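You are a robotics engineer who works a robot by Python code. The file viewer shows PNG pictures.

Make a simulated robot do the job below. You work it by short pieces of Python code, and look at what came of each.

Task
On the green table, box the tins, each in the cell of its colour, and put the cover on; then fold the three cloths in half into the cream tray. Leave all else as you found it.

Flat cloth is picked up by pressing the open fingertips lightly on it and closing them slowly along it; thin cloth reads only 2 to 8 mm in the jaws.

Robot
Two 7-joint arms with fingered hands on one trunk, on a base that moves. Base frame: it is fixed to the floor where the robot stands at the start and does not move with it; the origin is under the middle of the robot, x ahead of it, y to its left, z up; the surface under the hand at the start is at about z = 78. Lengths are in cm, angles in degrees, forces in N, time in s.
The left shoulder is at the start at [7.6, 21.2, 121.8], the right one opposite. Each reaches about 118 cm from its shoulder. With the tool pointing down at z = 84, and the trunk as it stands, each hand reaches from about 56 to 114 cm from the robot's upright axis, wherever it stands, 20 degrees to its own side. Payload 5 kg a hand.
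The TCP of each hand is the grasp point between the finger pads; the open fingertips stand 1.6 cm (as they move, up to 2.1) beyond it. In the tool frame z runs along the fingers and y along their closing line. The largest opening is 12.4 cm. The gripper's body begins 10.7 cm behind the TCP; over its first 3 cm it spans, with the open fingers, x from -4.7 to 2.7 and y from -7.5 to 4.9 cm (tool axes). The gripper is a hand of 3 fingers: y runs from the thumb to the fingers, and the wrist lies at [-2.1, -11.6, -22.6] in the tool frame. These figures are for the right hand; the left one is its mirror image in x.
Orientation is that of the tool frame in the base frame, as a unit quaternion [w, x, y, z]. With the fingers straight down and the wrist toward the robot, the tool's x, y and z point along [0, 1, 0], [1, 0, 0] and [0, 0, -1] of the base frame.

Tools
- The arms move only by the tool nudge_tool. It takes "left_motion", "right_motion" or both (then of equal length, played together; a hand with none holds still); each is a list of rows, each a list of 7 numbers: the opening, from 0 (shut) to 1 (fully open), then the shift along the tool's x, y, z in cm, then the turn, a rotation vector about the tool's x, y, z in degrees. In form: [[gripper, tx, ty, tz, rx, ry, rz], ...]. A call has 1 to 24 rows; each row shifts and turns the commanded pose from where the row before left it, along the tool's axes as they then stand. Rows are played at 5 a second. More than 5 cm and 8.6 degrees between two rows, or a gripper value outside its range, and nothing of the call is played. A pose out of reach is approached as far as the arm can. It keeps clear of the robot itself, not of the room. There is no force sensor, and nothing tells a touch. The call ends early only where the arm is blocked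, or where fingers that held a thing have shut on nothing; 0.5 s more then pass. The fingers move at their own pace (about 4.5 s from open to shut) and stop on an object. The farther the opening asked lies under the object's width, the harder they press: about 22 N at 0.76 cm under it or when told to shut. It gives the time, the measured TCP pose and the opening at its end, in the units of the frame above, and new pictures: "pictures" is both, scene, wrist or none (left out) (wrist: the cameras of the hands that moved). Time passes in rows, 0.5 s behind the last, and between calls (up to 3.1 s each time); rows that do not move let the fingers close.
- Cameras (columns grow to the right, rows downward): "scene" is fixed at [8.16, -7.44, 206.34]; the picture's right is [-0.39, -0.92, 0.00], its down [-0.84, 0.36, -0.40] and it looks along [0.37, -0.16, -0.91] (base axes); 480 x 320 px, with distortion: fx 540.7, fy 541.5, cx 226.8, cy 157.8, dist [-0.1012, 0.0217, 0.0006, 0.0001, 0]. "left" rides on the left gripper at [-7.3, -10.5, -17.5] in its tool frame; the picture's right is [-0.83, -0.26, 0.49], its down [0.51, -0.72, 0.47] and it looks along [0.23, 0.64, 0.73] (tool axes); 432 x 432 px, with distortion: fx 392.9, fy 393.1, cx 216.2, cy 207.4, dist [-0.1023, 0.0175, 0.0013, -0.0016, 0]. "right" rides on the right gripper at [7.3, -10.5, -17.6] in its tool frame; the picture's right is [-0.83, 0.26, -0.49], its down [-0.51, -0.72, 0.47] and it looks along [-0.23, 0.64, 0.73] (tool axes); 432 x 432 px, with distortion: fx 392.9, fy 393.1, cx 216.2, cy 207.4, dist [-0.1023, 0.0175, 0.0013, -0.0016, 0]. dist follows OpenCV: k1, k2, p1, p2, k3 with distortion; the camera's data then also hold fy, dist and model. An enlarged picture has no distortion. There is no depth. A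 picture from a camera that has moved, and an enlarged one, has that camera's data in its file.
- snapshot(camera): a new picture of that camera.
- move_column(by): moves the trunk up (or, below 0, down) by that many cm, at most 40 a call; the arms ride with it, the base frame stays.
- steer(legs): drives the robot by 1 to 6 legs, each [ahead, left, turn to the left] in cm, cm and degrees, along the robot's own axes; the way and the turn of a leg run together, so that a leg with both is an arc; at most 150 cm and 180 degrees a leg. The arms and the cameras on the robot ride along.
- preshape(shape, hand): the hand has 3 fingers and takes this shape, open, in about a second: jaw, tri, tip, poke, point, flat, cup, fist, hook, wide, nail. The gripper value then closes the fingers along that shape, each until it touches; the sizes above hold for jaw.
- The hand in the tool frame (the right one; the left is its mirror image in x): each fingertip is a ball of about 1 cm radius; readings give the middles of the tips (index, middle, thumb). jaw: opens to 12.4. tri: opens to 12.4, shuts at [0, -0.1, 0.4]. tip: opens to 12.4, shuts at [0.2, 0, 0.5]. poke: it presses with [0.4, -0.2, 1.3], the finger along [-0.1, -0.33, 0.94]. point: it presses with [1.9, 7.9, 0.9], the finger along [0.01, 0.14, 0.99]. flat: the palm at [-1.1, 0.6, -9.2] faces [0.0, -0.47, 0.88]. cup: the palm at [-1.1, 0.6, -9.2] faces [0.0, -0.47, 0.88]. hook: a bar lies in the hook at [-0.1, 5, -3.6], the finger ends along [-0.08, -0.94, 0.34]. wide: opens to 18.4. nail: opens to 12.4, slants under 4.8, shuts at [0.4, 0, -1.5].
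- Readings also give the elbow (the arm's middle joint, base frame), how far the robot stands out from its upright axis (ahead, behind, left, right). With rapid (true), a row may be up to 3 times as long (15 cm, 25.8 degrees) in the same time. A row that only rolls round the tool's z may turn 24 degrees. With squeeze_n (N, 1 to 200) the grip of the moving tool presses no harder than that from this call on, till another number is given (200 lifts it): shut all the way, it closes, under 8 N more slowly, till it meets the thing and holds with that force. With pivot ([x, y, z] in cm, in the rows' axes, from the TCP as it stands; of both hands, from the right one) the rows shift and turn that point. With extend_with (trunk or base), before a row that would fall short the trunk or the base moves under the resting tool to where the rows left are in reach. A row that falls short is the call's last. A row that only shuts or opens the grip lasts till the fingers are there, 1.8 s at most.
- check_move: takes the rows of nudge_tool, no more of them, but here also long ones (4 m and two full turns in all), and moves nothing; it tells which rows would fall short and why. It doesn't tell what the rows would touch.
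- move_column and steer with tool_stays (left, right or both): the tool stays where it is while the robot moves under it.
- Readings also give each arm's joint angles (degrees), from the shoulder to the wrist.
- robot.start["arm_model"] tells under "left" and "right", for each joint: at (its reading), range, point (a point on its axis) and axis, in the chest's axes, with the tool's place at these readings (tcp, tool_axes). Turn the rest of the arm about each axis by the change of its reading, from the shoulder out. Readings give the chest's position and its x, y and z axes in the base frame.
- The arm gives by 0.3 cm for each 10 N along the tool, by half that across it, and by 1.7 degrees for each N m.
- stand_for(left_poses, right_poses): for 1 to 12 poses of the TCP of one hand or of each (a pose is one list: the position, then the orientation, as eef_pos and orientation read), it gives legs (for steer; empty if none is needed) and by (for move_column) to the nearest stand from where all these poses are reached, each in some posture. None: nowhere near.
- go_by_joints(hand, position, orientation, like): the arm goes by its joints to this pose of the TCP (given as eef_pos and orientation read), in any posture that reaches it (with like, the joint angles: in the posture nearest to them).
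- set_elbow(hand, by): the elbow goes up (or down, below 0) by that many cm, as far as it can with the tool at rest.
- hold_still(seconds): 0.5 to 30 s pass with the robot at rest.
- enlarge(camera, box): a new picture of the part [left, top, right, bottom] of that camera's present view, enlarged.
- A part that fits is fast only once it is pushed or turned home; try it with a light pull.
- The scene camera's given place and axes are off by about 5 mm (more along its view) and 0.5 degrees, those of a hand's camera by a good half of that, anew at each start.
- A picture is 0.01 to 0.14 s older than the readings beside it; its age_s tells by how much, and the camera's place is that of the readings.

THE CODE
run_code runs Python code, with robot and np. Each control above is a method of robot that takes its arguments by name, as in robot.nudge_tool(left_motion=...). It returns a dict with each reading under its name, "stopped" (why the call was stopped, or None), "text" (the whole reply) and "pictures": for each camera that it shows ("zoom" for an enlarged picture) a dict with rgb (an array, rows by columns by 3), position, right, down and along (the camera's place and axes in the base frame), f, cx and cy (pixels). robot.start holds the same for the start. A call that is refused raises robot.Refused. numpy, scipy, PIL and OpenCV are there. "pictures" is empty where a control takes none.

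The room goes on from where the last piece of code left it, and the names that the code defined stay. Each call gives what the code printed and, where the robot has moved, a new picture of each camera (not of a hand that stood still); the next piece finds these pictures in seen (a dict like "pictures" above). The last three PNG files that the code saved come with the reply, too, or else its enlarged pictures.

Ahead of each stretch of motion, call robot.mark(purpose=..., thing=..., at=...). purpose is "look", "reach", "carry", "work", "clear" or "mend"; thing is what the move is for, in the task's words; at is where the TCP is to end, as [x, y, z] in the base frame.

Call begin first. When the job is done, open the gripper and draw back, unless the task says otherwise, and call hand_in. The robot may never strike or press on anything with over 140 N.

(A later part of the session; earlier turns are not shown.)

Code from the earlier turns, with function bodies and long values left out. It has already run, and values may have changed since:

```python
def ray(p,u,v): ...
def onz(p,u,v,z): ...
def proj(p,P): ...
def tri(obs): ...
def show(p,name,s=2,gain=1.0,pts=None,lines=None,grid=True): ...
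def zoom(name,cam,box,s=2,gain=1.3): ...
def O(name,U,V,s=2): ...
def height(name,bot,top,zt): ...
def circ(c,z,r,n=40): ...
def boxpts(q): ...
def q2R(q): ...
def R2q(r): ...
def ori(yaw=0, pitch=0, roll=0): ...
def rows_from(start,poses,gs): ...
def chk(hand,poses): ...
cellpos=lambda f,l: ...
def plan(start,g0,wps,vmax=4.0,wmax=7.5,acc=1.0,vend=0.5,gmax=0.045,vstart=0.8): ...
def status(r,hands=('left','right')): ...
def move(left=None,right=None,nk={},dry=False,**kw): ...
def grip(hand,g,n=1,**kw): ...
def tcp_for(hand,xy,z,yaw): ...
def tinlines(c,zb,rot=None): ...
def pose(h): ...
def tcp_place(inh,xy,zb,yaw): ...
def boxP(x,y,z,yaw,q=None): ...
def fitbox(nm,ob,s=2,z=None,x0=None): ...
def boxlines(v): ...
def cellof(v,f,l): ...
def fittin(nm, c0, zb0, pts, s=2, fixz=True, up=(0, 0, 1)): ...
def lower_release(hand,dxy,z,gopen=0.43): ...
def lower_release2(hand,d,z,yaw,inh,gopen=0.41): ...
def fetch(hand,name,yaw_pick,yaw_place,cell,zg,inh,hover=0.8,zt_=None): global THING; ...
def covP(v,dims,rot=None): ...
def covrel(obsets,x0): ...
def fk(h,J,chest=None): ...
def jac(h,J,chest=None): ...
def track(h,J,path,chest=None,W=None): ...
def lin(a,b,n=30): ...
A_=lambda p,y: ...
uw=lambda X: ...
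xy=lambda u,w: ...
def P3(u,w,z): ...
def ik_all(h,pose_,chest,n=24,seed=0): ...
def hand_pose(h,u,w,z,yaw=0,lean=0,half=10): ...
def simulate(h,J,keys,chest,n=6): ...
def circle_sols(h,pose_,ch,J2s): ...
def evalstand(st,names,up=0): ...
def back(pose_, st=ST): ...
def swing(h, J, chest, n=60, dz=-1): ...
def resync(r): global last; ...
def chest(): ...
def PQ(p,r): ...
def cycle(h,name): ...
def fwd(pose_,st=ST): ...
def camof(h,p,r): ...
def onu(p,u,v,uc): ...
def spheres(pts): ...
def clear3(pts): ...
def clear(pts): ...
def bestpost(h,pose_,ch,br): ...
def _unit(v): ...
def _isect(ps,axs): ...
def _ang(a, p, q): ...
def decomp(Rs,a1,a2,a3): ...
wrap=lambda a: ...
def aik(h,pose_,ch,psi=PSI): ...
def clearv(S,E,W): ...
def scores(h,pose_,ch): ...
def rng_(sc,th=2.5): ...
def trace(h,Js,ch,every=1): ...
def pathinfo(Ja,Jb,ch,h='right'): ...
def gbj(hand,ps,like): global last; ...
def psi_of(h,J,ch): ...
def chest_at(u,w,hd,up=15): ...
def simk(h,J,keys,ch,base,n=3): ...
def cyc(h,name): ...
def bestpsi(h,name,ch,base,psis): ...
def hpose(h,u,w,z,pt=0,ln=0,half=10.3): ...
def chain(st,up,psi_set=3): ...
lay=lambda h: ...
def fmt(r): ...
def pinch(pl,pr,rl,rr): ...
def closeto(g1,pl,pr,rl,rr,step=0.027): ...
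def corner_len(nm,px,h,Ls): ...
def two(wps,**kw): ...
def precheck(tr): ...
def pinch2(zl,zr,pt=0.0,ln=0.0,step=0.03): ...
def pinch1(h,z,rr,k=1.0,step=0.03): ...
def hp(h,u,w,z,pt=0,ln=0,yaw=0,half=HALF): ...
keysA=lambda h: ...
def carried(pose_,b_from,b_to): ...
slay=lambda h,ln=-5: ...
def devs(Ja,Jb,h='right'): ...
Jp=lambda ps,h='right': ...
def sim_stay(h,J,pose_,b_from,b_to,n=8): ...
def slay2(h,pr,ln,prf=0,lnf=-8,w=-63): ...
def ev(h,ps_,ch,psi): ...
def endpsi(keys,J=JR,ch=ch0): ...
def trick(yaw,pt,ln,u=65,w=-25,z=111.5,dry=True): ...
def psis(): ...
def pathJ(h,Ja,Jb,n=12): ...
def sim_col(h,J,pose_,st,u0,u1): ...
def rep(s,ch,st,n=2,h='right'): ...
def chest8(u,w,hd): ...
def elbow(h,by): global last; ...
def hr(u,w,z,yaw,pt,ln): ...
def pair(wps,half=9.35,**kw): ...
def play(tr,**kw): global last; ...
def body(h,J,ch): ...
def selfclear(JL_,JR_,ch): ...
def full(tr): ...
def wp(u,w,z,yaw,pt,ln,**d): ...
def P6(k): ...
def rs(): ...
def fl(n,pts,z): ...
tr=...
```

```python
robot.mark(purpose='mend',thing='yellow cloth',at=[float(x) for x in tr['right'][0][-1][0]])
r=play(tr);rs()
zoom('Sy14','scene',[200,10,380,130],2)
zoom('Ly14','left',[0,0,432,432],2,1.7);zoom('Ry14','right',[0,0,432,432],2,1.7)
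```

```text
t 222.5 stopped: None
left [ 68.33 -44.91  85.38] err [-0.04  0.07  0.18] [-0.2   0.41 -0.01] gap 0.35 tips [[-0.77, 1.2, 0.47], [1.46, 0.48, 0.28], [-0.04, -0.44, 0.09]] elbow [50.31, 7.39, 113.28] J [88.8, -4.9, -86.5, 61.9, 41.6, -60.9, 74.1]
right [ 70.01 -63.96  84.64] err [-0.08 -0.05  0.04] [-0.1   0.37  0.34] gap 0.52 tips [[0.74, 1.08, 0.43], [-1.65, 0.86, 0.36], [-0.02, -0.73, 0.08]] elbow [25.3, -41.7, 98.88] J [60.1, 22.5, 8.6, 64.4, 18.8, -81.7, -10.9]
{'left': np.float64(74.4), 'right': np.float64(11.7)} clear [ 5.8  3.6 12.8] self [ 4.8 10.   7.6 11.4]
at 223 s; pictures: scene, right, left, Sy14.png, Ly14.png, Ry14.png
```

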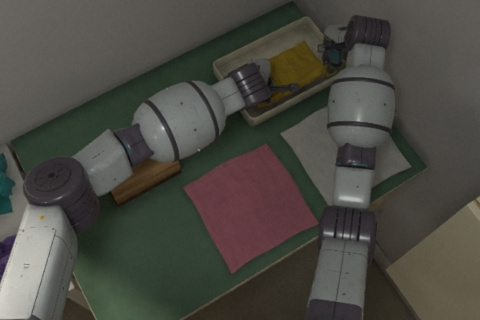

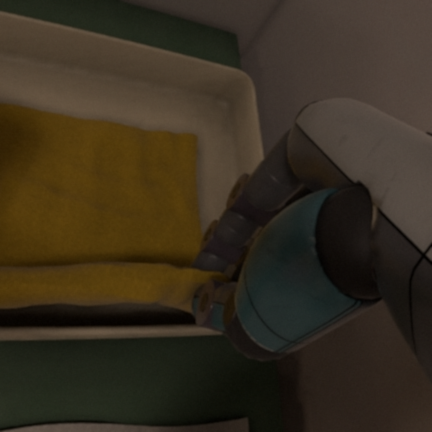

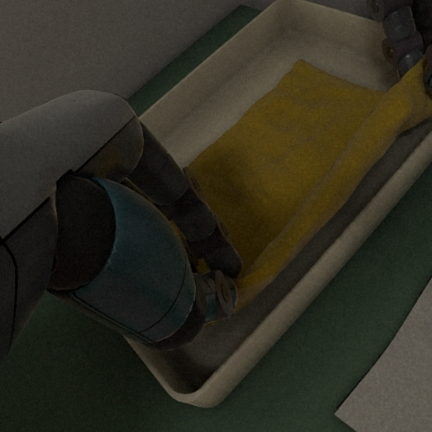

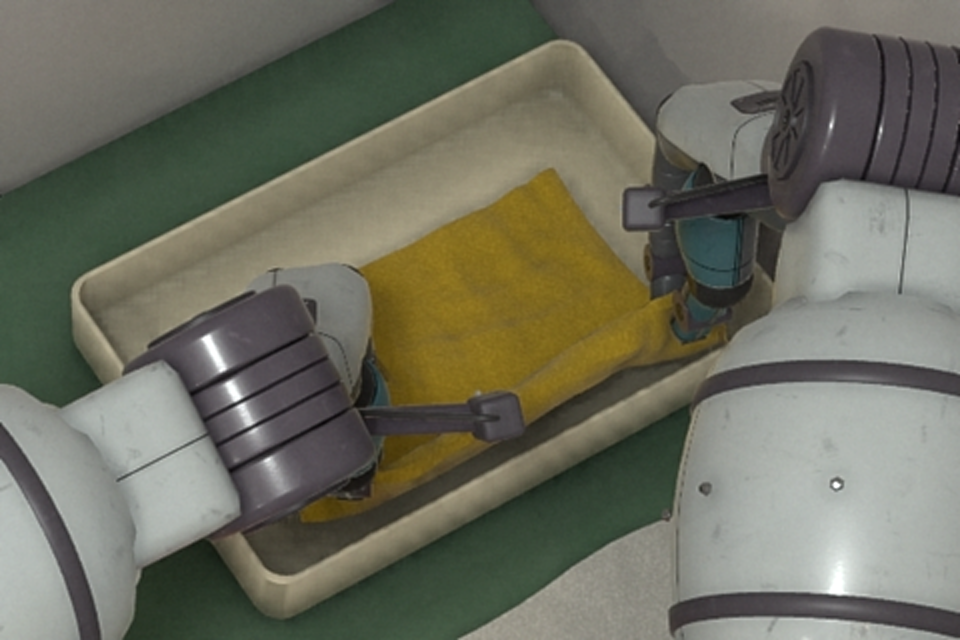

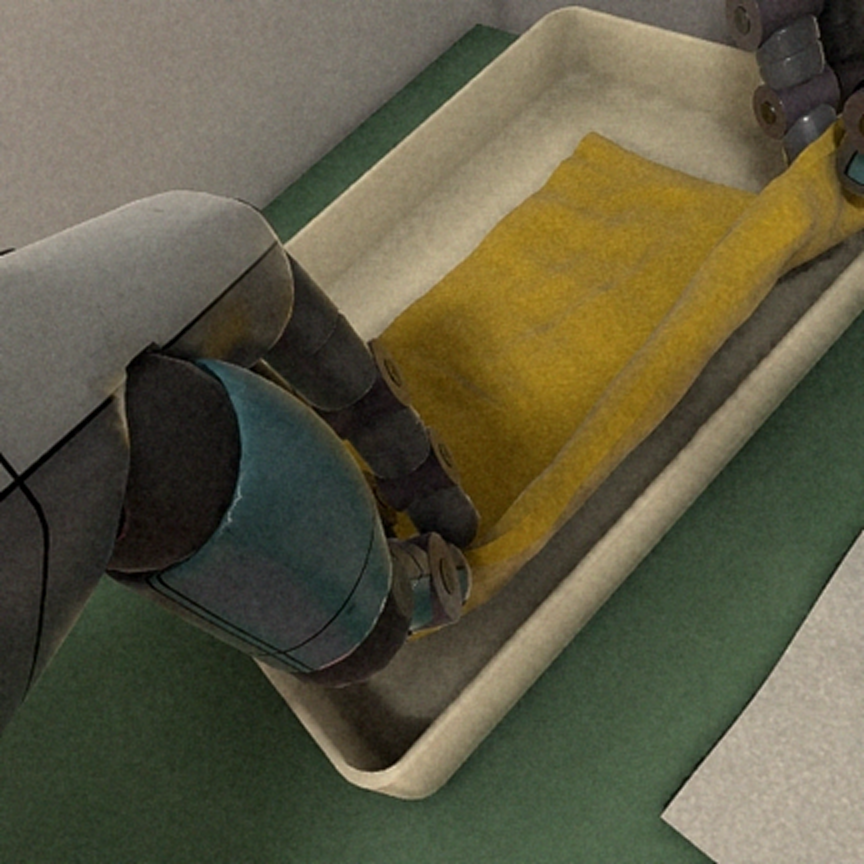

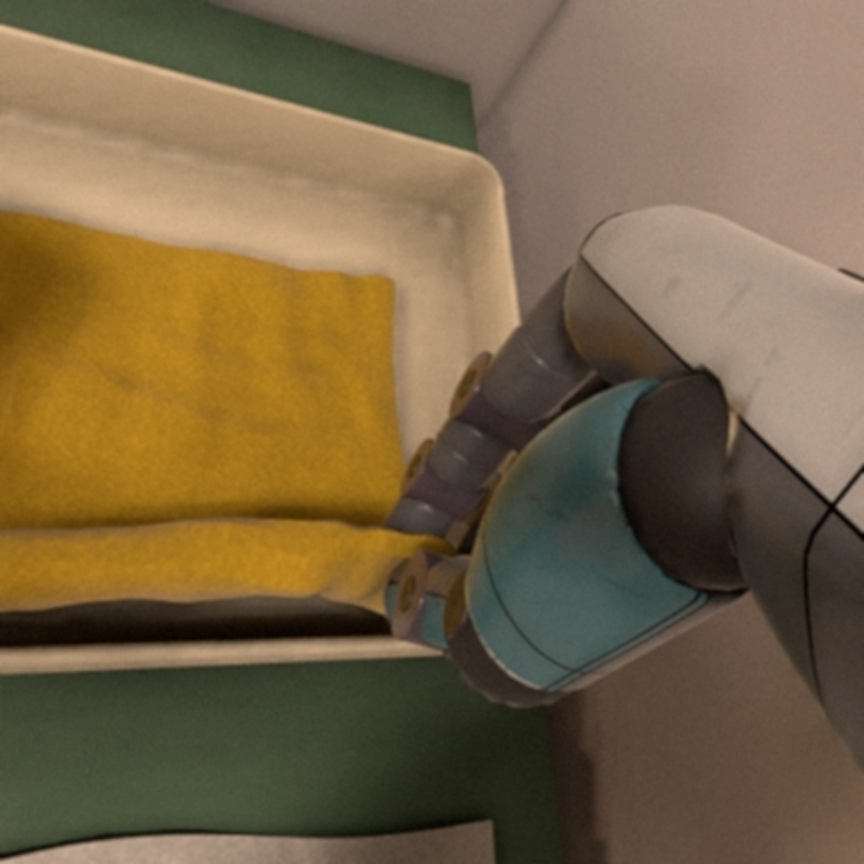

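```python
print('bend',fl('Sy14',[(303,520),(420,485),(620,370),(722,342)],79.8))
tr=move(left=[wp(64.3,-53.25,84.8,-20,6,-10,rad=1.5),wp(68.2,-53.15,84.1,-13,19,-8,rad=2),wp(70.0,-53.1,82.3,-9,27,-6)],right=[wp(63.6,-72.3,84.2,-20,2,0,rad=1.5),wp(67.5,-72.35,83.5,-12,17,-1,rad=2),wp(69.2,-72.4,81.7,-7,27,-2)],vmax=1.1,wmax=3.5,acc=0.2,vstart=0.5,dry=True);full(tr)
```

```text
bend [(64.3, -51.0), (63.1, -57.3), (63.6, -70.1), (62.4, -75.7)]
rows 14
left err 0.00 clear [32.  34.2 13.3] lim [ 81.  11.  48.  50. 125.  46.  67.] end psi 82 elbow [46. -4.] 111.0
right err 0.00 clear [6.1 3.6 9.8] lim [111.  43. 132.  61. 113.  35. 122.] end psi 9 elbow [ 16. -41.] 94.0
self (Lcam-Rarm,Rcam-Larm,cams,arms) min [4.3 8.2 2.4 7.3] end [5.7 8.2 2.4 7.3]
every row is in reach
at 223 s; pictures: scene
```

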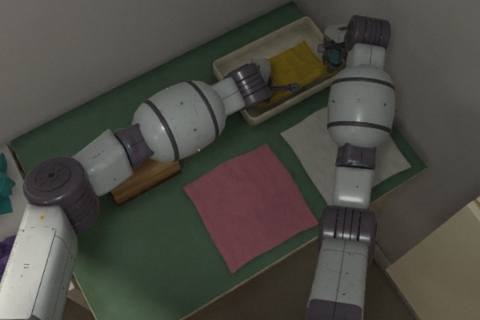

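```python
robot.mark(purpose='work',thing='yellow cloth',at=[float(x) for x in tr['right'][0][-1][0]])
r=play(tr);rs()
zoom('Sy15','scene',[200,10,380,130],2)
zoom('Ly15','left',[0,0,432,432],2,1.7);zoom('Ry15','right',[0,0,432,432],2,1.7)
```

```text
t 225.8 stopped: None
left [ 76.07 -43.76  82.43] err [-0.11  0.02  0.13] [-0.19  0.16  0.08] gap 0.35 tips [[-0.8, 1.22, 0.43], [1.46, 0.48, 0.28], [-0.04, -0.44, 0.09]] elbow [46.18, 2.71, 109.6] J [83.9, -11.6, -94.9, 52.8, 0.9, -69.7, 103.2]
right [ 77.73 -63.05  81.79] err [-0.11 -0.03  0.09] [0.05 0.35 0.19] gap 0.49 tips [[0.74, 1.08, 0.43], [-1.65, 0.86, 0.36], [-0.02, -0.73, 0.08]] elbow [21.2, -39.0, 94.12] J [51.7, 19.8, 14.6, 62.7, 51.1, -47.4, -49.9]
{'left': np.float64(77.4), 'right': np.float64(9.5)} clear [6.1 4.6 9.8] self [5.7 8.3 2.6 7.4]
at 226 s; pictures: scene, right, left, Sy15.png, Ly15.png, Ry15.png
```

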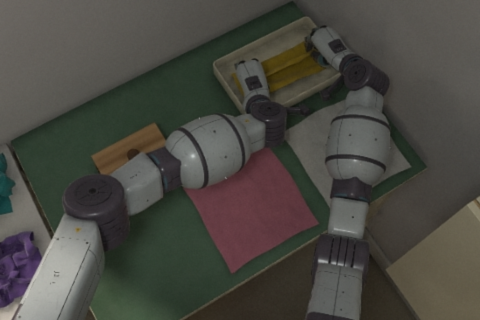

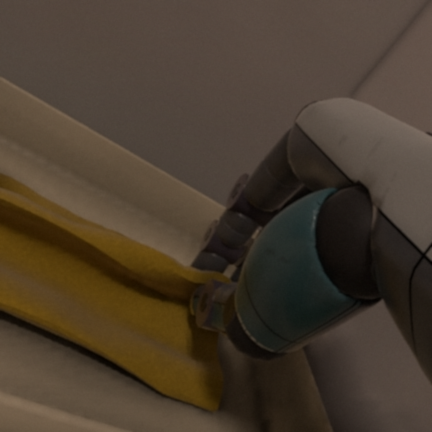

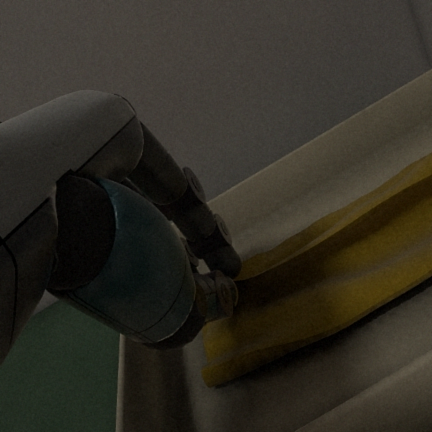

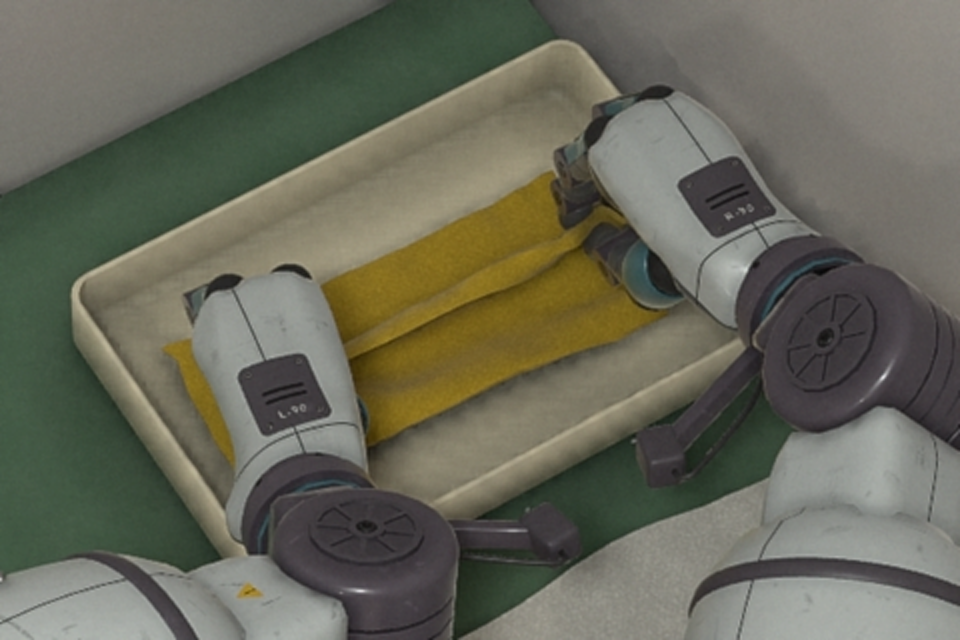

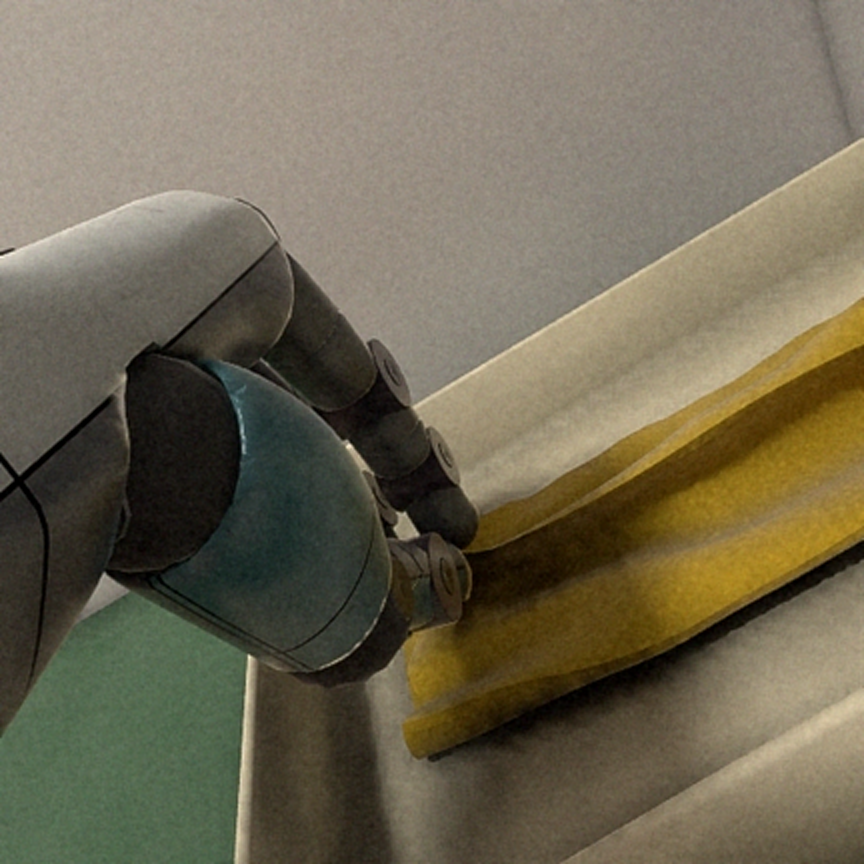

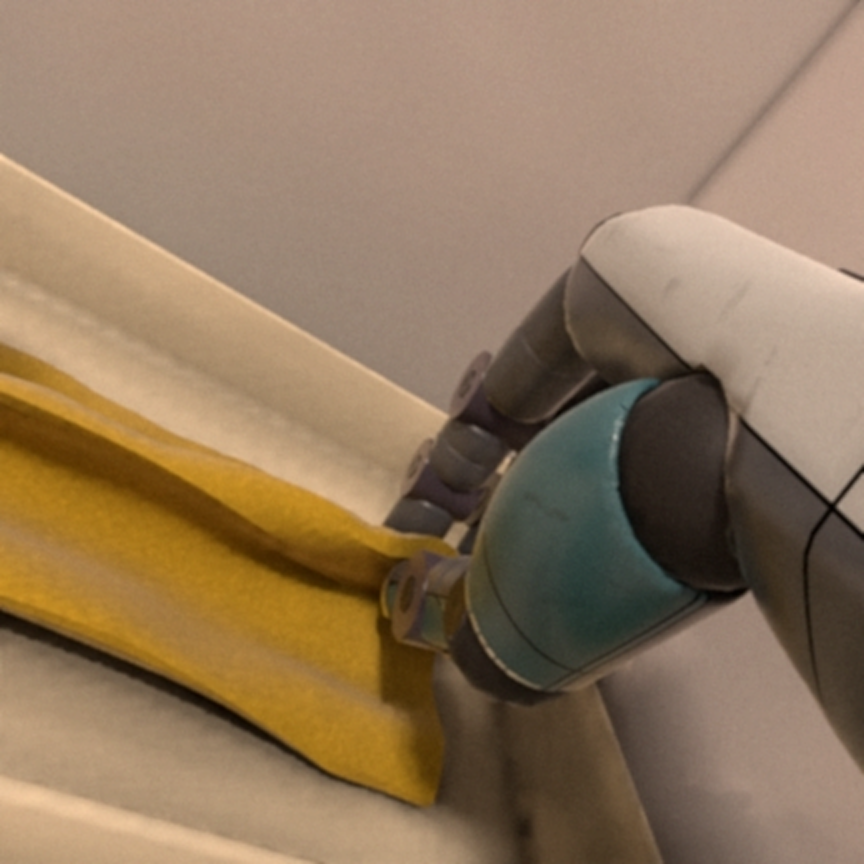

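```python
for z in (79,80): print(z,'fold S',fl('Sy15',[(368,447),(450,411),(520,378),(620,342),(670,308)],z),'\n   L',fl('Ly15',[(415,758),(560,702),(700,634),(860,540)],z+.3),'\n   R',fl('Ry15',[(432,806),(320,768),(150,672),(0,610)],z-.3))
print('lower S',fl('Sy15',[(163,347),(325,282),(450,222),(550,172),(232,470)],78.8))
zoom('Sy15b','scene',[262,38,334,86],2,1.5)
zoom('Ly15b','left',[170,230,350,410],2,2.0)
zoom('Ry15b','right',[70,230,250,410],2,2.0)
```

```text
79 fold S [(66.7, -56.5), (66.4, -61.4), (66.2, -65.6), (65.4, -71.4), (65.9, -74.9)] 
   L [(67.0, -50.3), (66.1, -54.5), (65.8, -58.5), (65.8, -63.2)] 
   R [(64.1, -73.9), (64.0, -70.6), (65.0, -66.1), (65.1, -62.8)]
80 fold S [(66.2, -56.1), (65.9, -60.9), (65.8, -65.2), (65.0, -70.9), (65.4, -74.4)] 
   L [(66.0, -50.7), (65.2, -54.6), (64.8, -58.3), (64.8, -62.6)] 
   R [(63.2, -73.1), (63.2, -70.0), (64.1, -65.9), (64.3, -62.7)]
lower S [(77.4, -50.4), (76.6, -60.0), (76.5, -67.8), (76.5, -74.3), (69.1, -49.7)]
at 226 s; pictures: Sy15b.png, Ly15b.png, Ry15b.png
```

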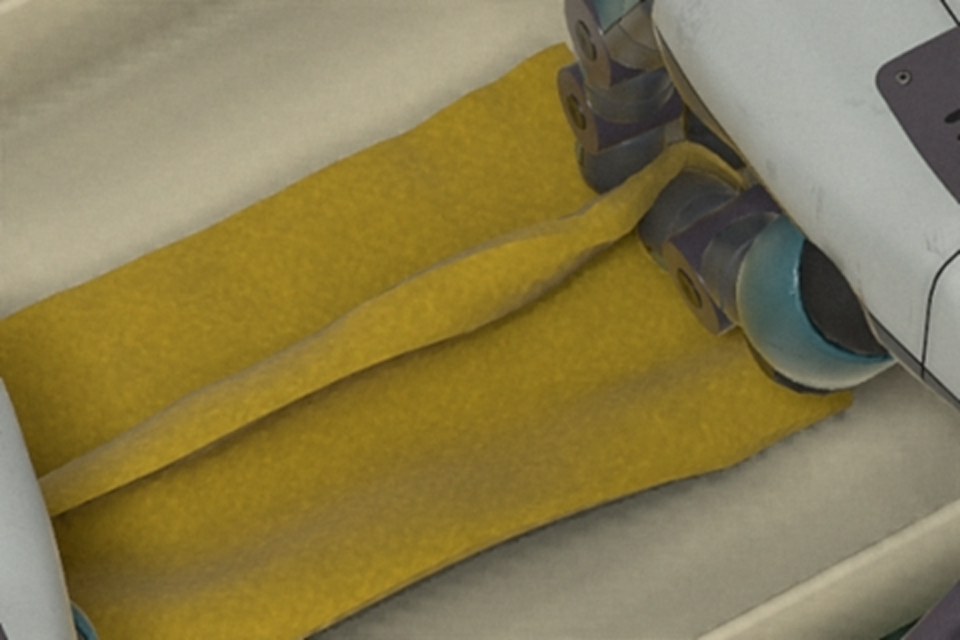

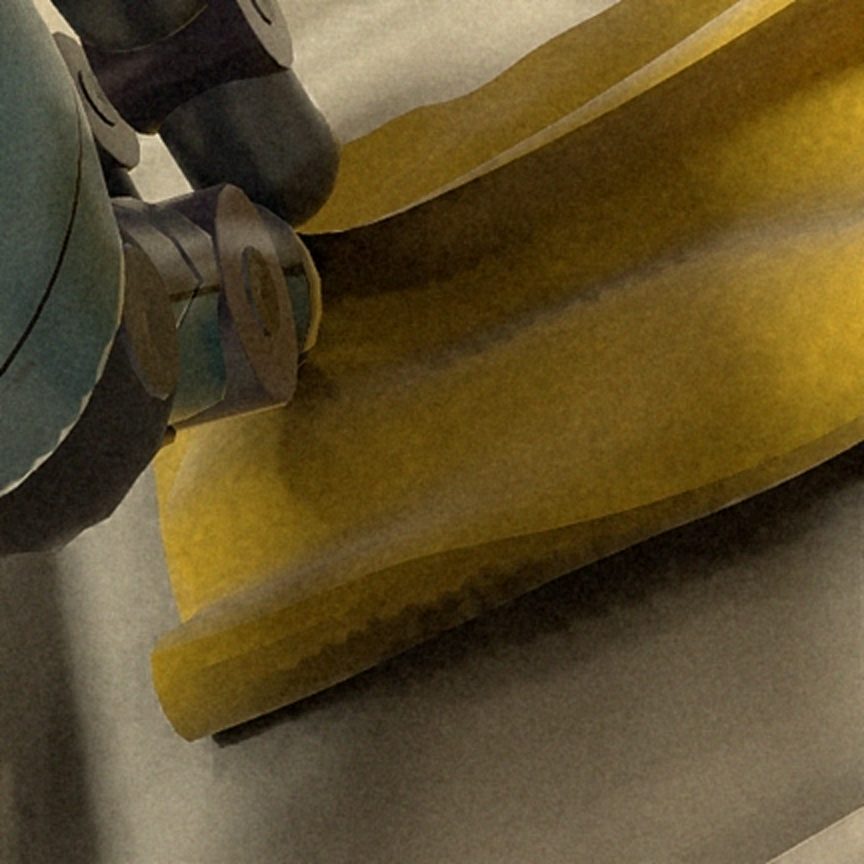

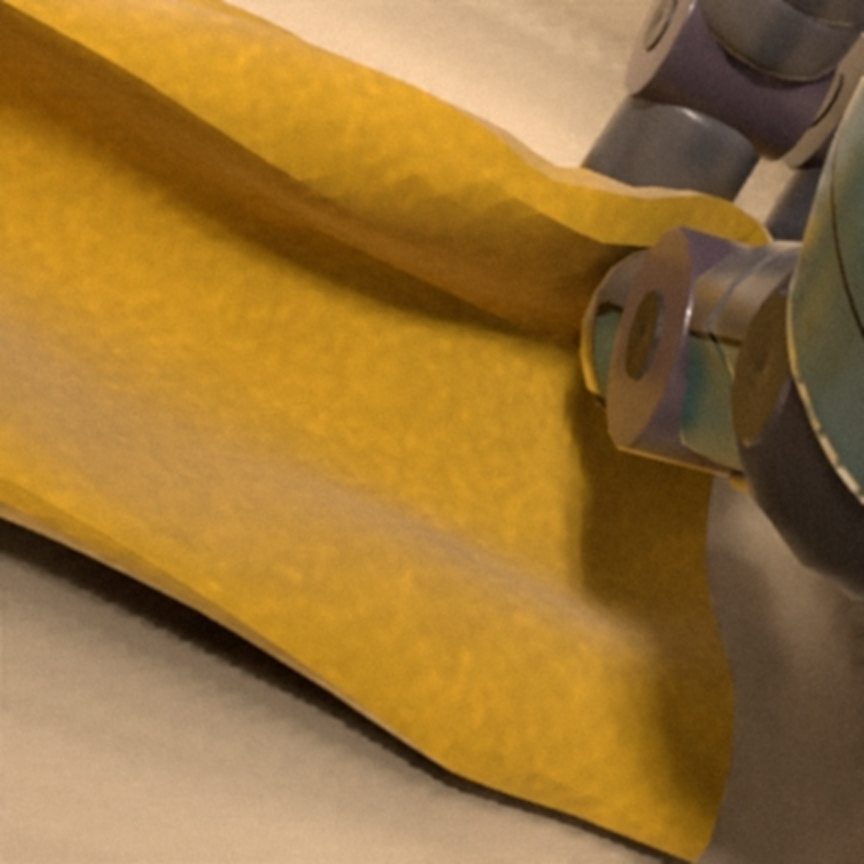

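```python
robot.mark(purpose='clear',thing='yellow cloth',at=[float(x) for x in P3(71.8,-72.4,82.0)])
tr=move(left=[wp(72.6,-53.1,82.7,-9,15,-6,g=0.36)],right=[wp(71.8,-72.4,82.1,-7,15,-2,g=0.36)],vmax=1.0,wmax=3.0,gmax=0.04,acc=1,vstart=1.0,vend=1.0,dry=True);full(tr)
r=play(tr);rs()
zoom('Sy16','scene',[200,10,380,130],2)
zoom('Ly16','left',[0,0,432,432],2,1.7);zoom('Ry16','right',[0,0,432,432],2,1.7)
```

```text
rows 10
left err 0.01 clear [31.5 34.8 13.8] lim [ 84.  10.  53.  44. 150.  46.  70.] end psi 74 elbow [47. -4.] 111.0
right err 0.02 clear [5.8 4.5 9.9] lim [110.  43. 133.  53. 114.  61. 123.] end psi 10 elbow [ 21. -43.] 98.0
self (Lcam-Rarm,Rcam-Larm,cams,arms) min [5.7 8.  2.3 7.4] end [5.7 8.  2.3 7.9]
every row is in reach

t 228.4 stopped: None
left [ 78.64 -43.3   82.7 ] err [-0.12  0.14  0.  ] [0.16 0.27 0.12] gap 4.23 tips [[-0.96, 3.27, 0.44], [1.59, 3.19, 0.45], [0.13, -3.28, 0.28]] elbow [46.59, 2.01, 111.2] J [85.5, -12.4, -87.7, 46.4, 13.8, -64.3, 91.2]
right [ 80.29 -62.8   82.15] err [-0.13 -0.11  0.05] [0.13 0.23 0.22] gap 4.15 tips [[0.86, 3.13, 0.45], [-1.68, 3.13, 0.5], [-0.11, -3.25, 0.4]] elbow [25.99, -40.6, 98.51] J [60.3, 20.8, 8.5, 54.9, 39.6, -54.0, -40.4]
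{'left': np.float64(73.1), 'right': np.float64(10.8)} clear [ 5.7  5.  12.2] self [5.8 8.3 2.5 8.1]
at 228 s; pictures: scene, right, left, Sy16.png, Ly16.png, Ry16.png
```

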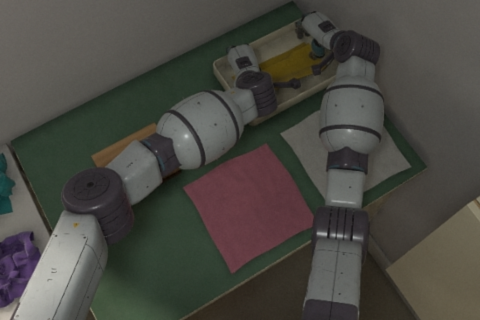

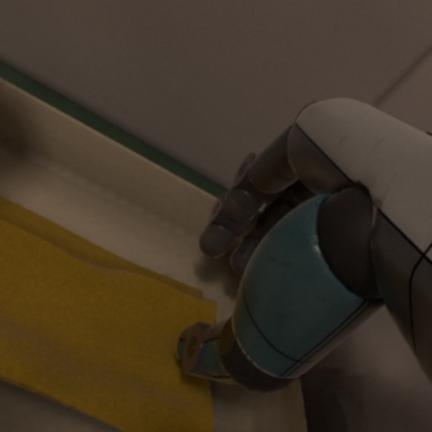

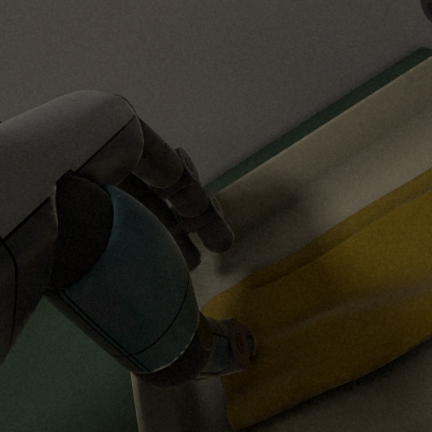

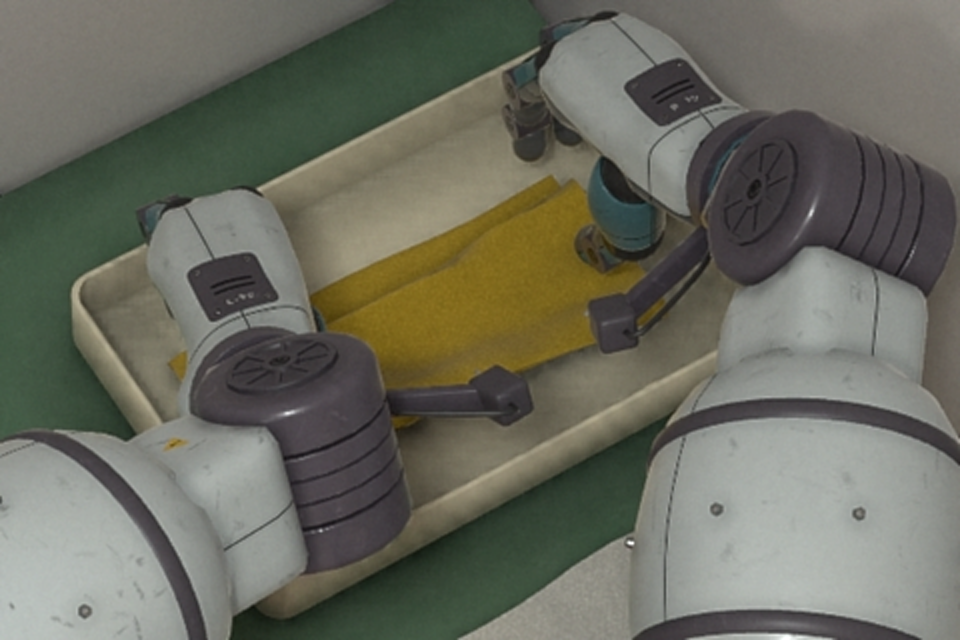

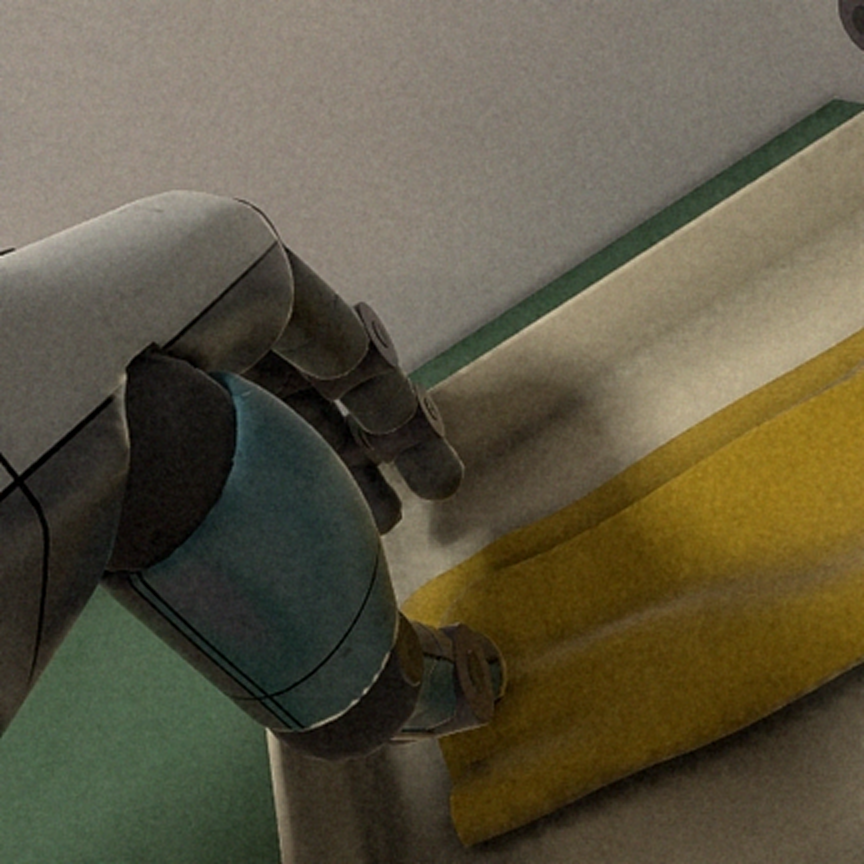

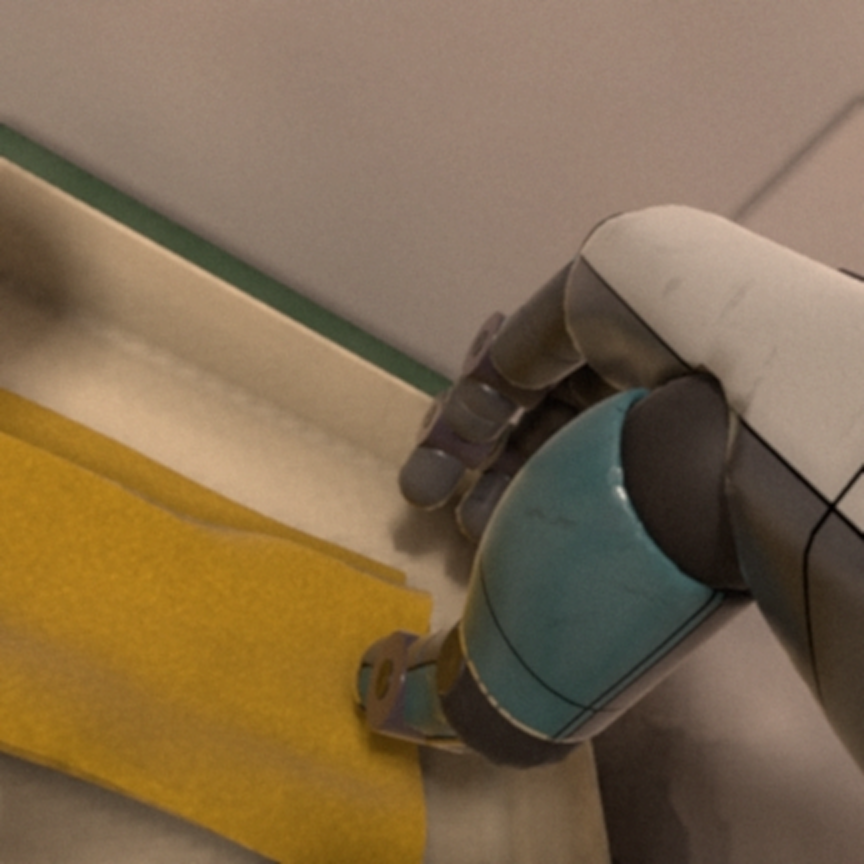

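```python
print('orig yellow',fl('all',[(161,489),(337,394),(431,567),(250,432)],78.3),'pink',fl('all',[(368,375),(531,288),(632,443),(464,541)],78.3))
zoom('Sy16b','scene',[262,34,334,82],2,1.5)
zoom('Ly16b','left',[190,220,340,370],2,2.2)
zoom('Ry16b','right',[110,240,240,370],2,2.0)
```

```text
orig yellow [(54.1, 6.3), (54.2, -18.4), (28.9, -18.0), (55.2, -6.5)] pink [(54.5, -23.1), (54.5, -48.1), (29.6, -47.7), (29.6, -23.0)]
at 228 s; pictures: Sy16b.png, Ly16b.png, Ry16b.png
```

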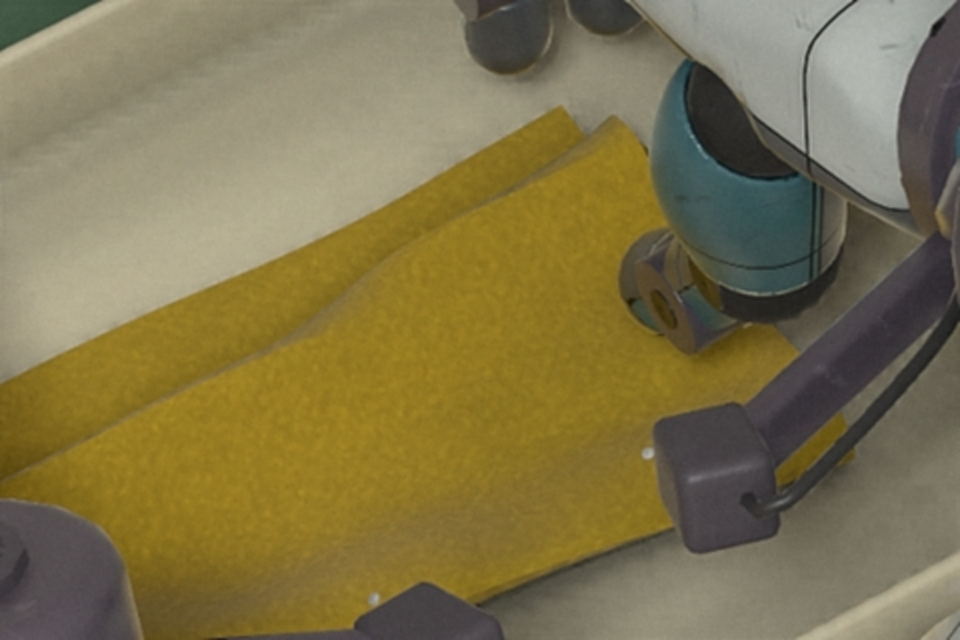

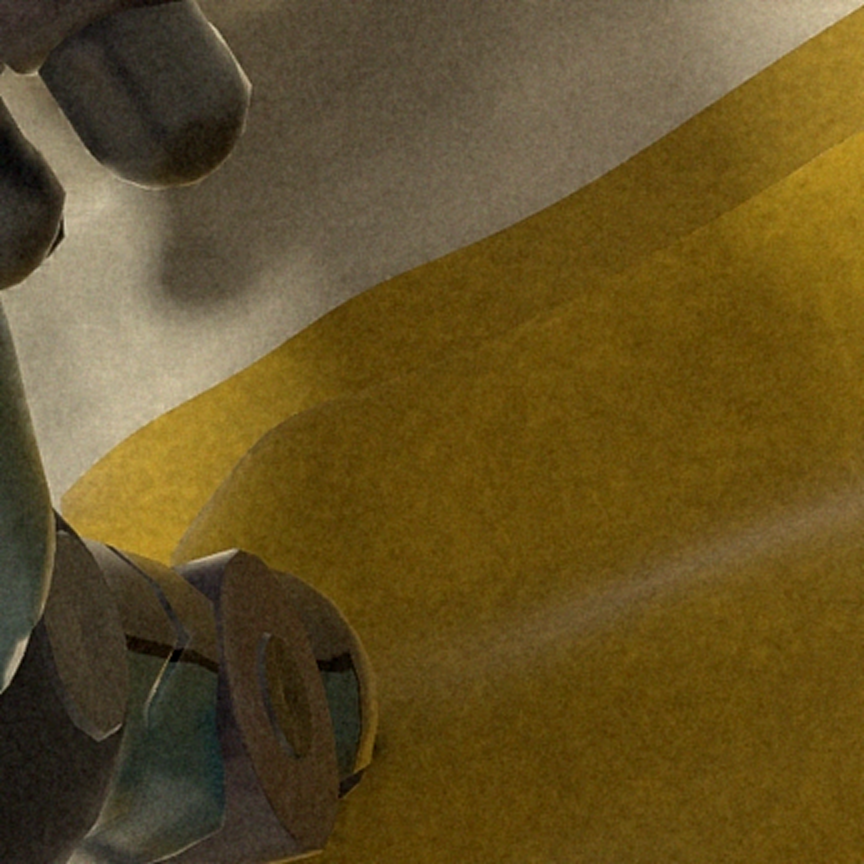

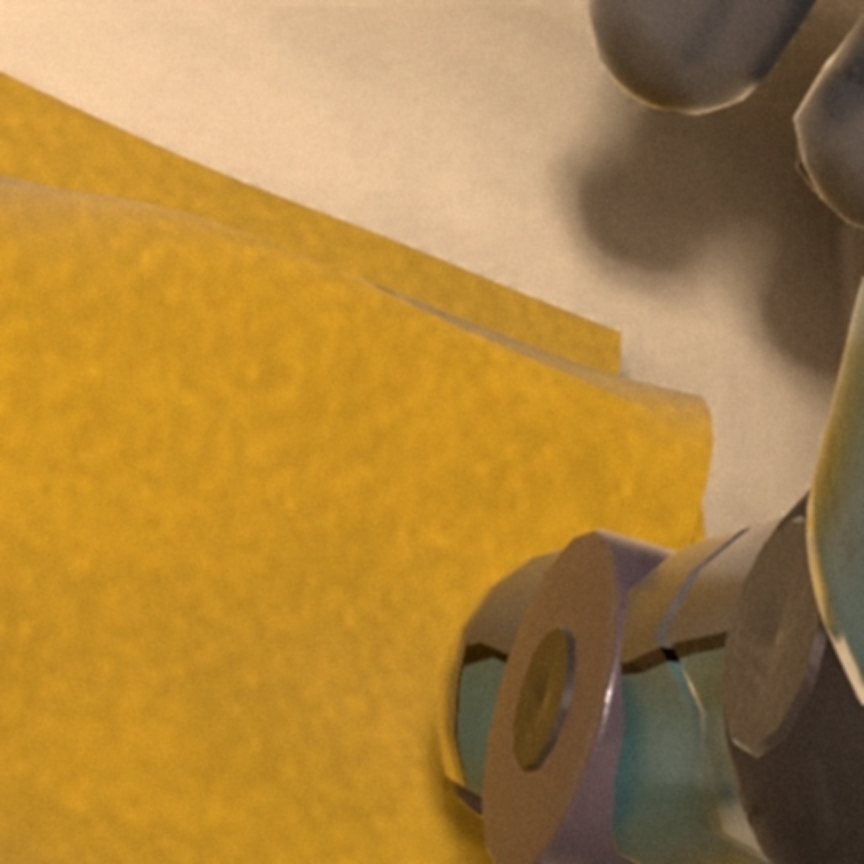

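```python
tr=move(left=[wp(72.6,-53.1,85.5,-9,14,-6,rad=2),wp(67,-47,93,-12,6,-8)],right=[wp(71.8,-72.4,85,-8,14,-2,rad=2),wp(66,-66.5,92.5,-15,0,-1)],vmax=2.2,wmax=4.5,acc=0.5,dry=True);full(tr)
robot.mark(purpose='clear',thing='yellow cloth',at=[float(x) for x in tr['right'][0][-1][0]])
r=play(tr);rs()
zoom('Sy17','scene',[225,25,345,105],2,1.5)
zoom('Ly17','left',[132,100,432,400],2,1.9);zoom('Ry17','right',[0,150,282,432],2,1.9)
```

```text
rows 9
left err 0.01 clear [31.5 39.9 18.7] lim [ 81.  11.  60.  45. 139.  36.  81.] end psi 71 elbow [53.  5.] 113.0
right err 0.01 clear [ 5.9  4.2 11.8] lim [110.  44. 139.  54. 126.  34. 133.] end psi 14 elbow [ 20. -44.] 98.0
self (Lcam-Rarm,Rcam-Larm,cams,arms) min [4.7 7.7 2.2 8. ] end [4.7 7.9 3.7 9.9]
every row is in reach

t 230.7 stopped: None
left [ 72.32 -37.96  93.07] err [-0.11  0.15  0.07] [-0.12  0.25  0.22] gap 4.32 tips [[-0.96, 3.27, 0.44], [1.59, 3.19, 0.45], [0.13, -3.28, 0.28]] elbow [52.2, 12.09, 113.73] J [89.5, 1.1, -81.7, 75.6, 25.9, -78.9, 86.9]
right [ 73.86 -57.65  92.56] err [-0.05 -0.08  0.06] [0.28 0.16 0.16] gap 4.23 tips [[0.86, 3.13, 0.45], [-1.68, 3.13, 0.5], [-0.11, -3.25, 0.4]] elbow [25.29, -40.61, 97.89] J [59.1, 21.3, 5.4, 76.8, 23.8, -81.8, -14.9]
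{'left': np.float64(71.2), 'right': np.float64(13.2)} clear [12.1  4.5 11.8] self [4.7 8.2 3.9 9.9]
at 231 s; pictures: scene, right, left, Sy17.png, Ly17.png, Ry17.png
```

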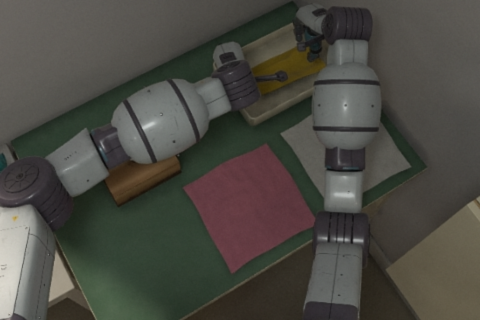

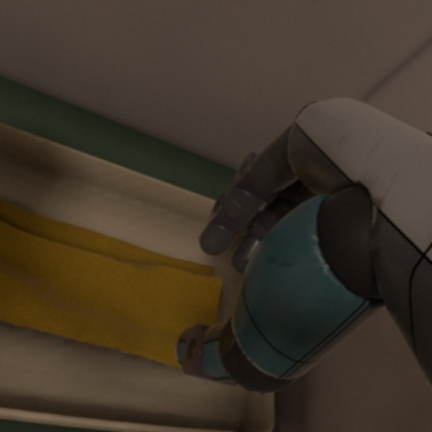

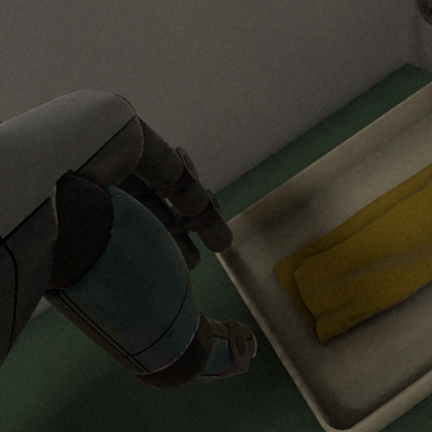

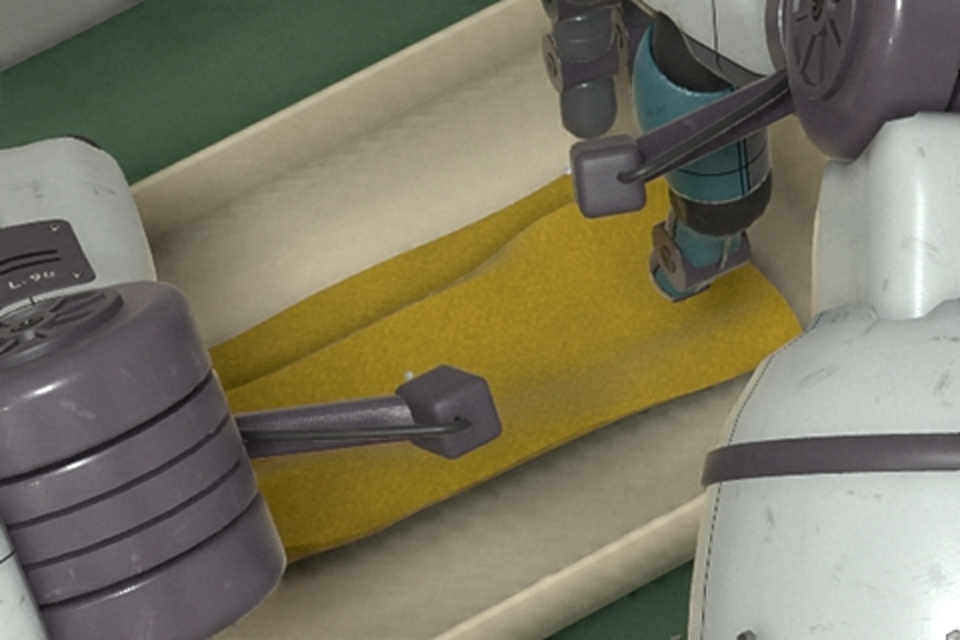

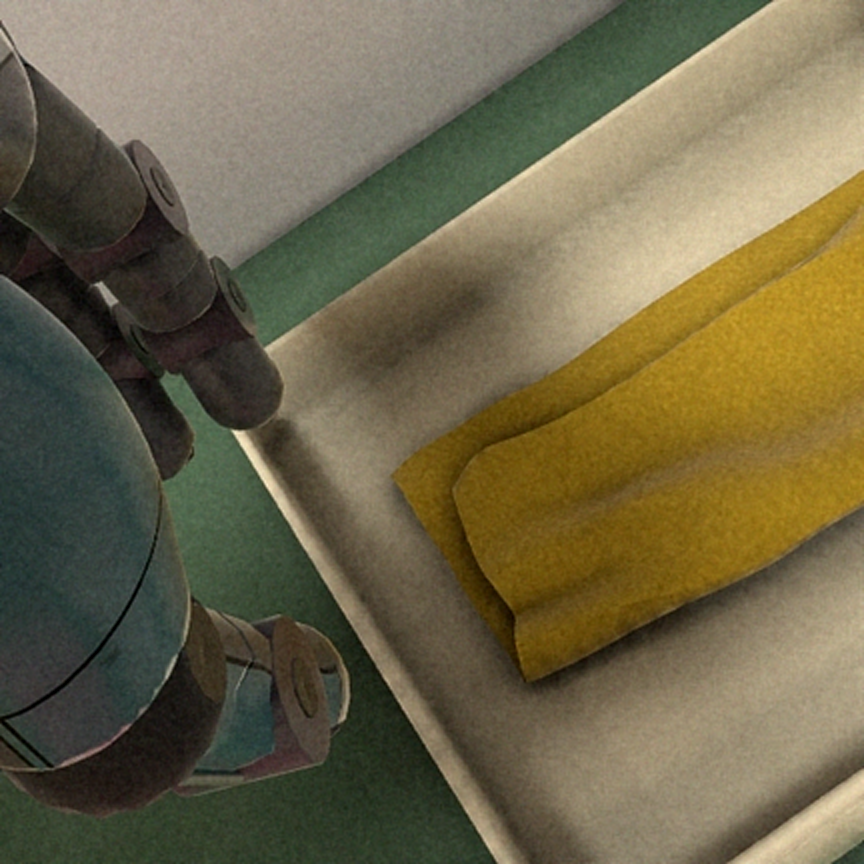

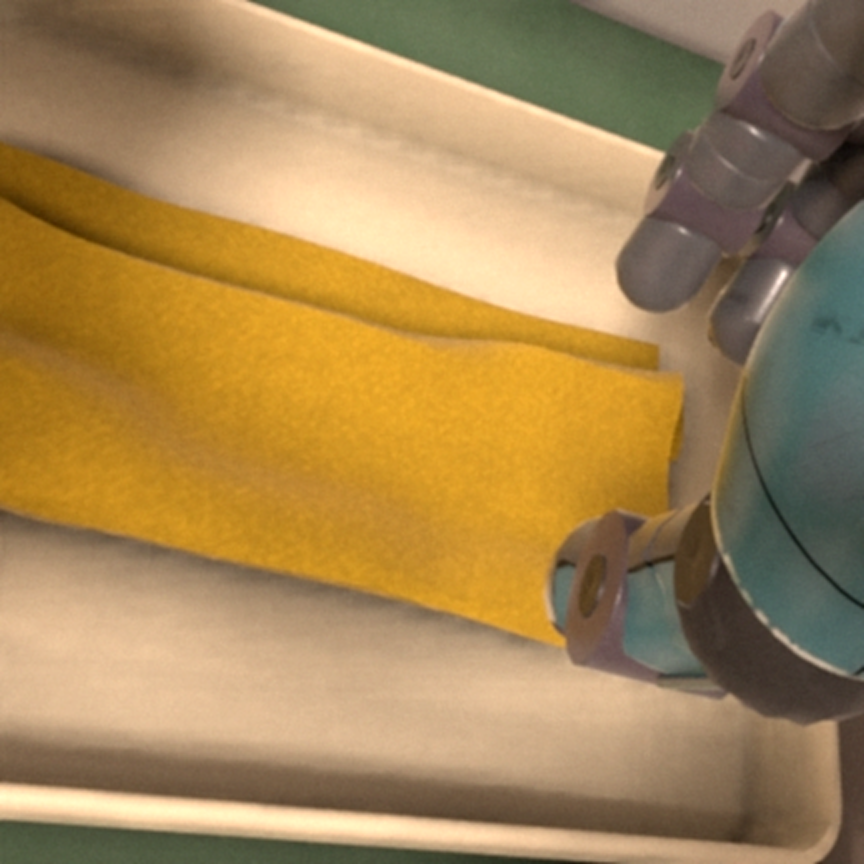

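```python
print('R: lower corner',fl('Ry17',[(657,345)],78.5),'hem',fl('Ry17',[(683,376),(450,342),(200,278)],79.2),'flap corner',fl('Ry17',[(678,458)],78.7),'fold',fl('Ry17',[(555,643),(300,580),(0,508)],79.0))
print('L: lower corner',fl('Ly17',[(393,474)],79.0),'top',fl('Ly17',[(455,487),(480,452),(600,395),(780,275),(470,550),(513,610)],79.7),'fold',fl('Ly17',[(528,682),(700,598)],79.4))
zoom('Ly17b','left',[255,235,345,345],2,2.2);zoom('Ry17b','right',[180,245,250,325],2,1.8)
```

```text
R: lower corner [(74.6, -73.8)] hem [(73.4, -74.4), (72.3, -66.3), (72.3, -58.9)] flap corner [(70.7, -74.7)] fold [(64.4, -70.7), (64.9, -63.4), (65.4, -56.2)]
L: lower corner [(75.6, -51.0)] top [(73.3, -52.4), (73.9, -53.7), (73.1, -58.0), (73.0, -65.1), (71.1, -51.5), (68.7, -51.4)] fold [(66.9, -50.5), (66.1, -55.9)]
at 231 s; pictures: Ly17b.png, Ry17b.png
```

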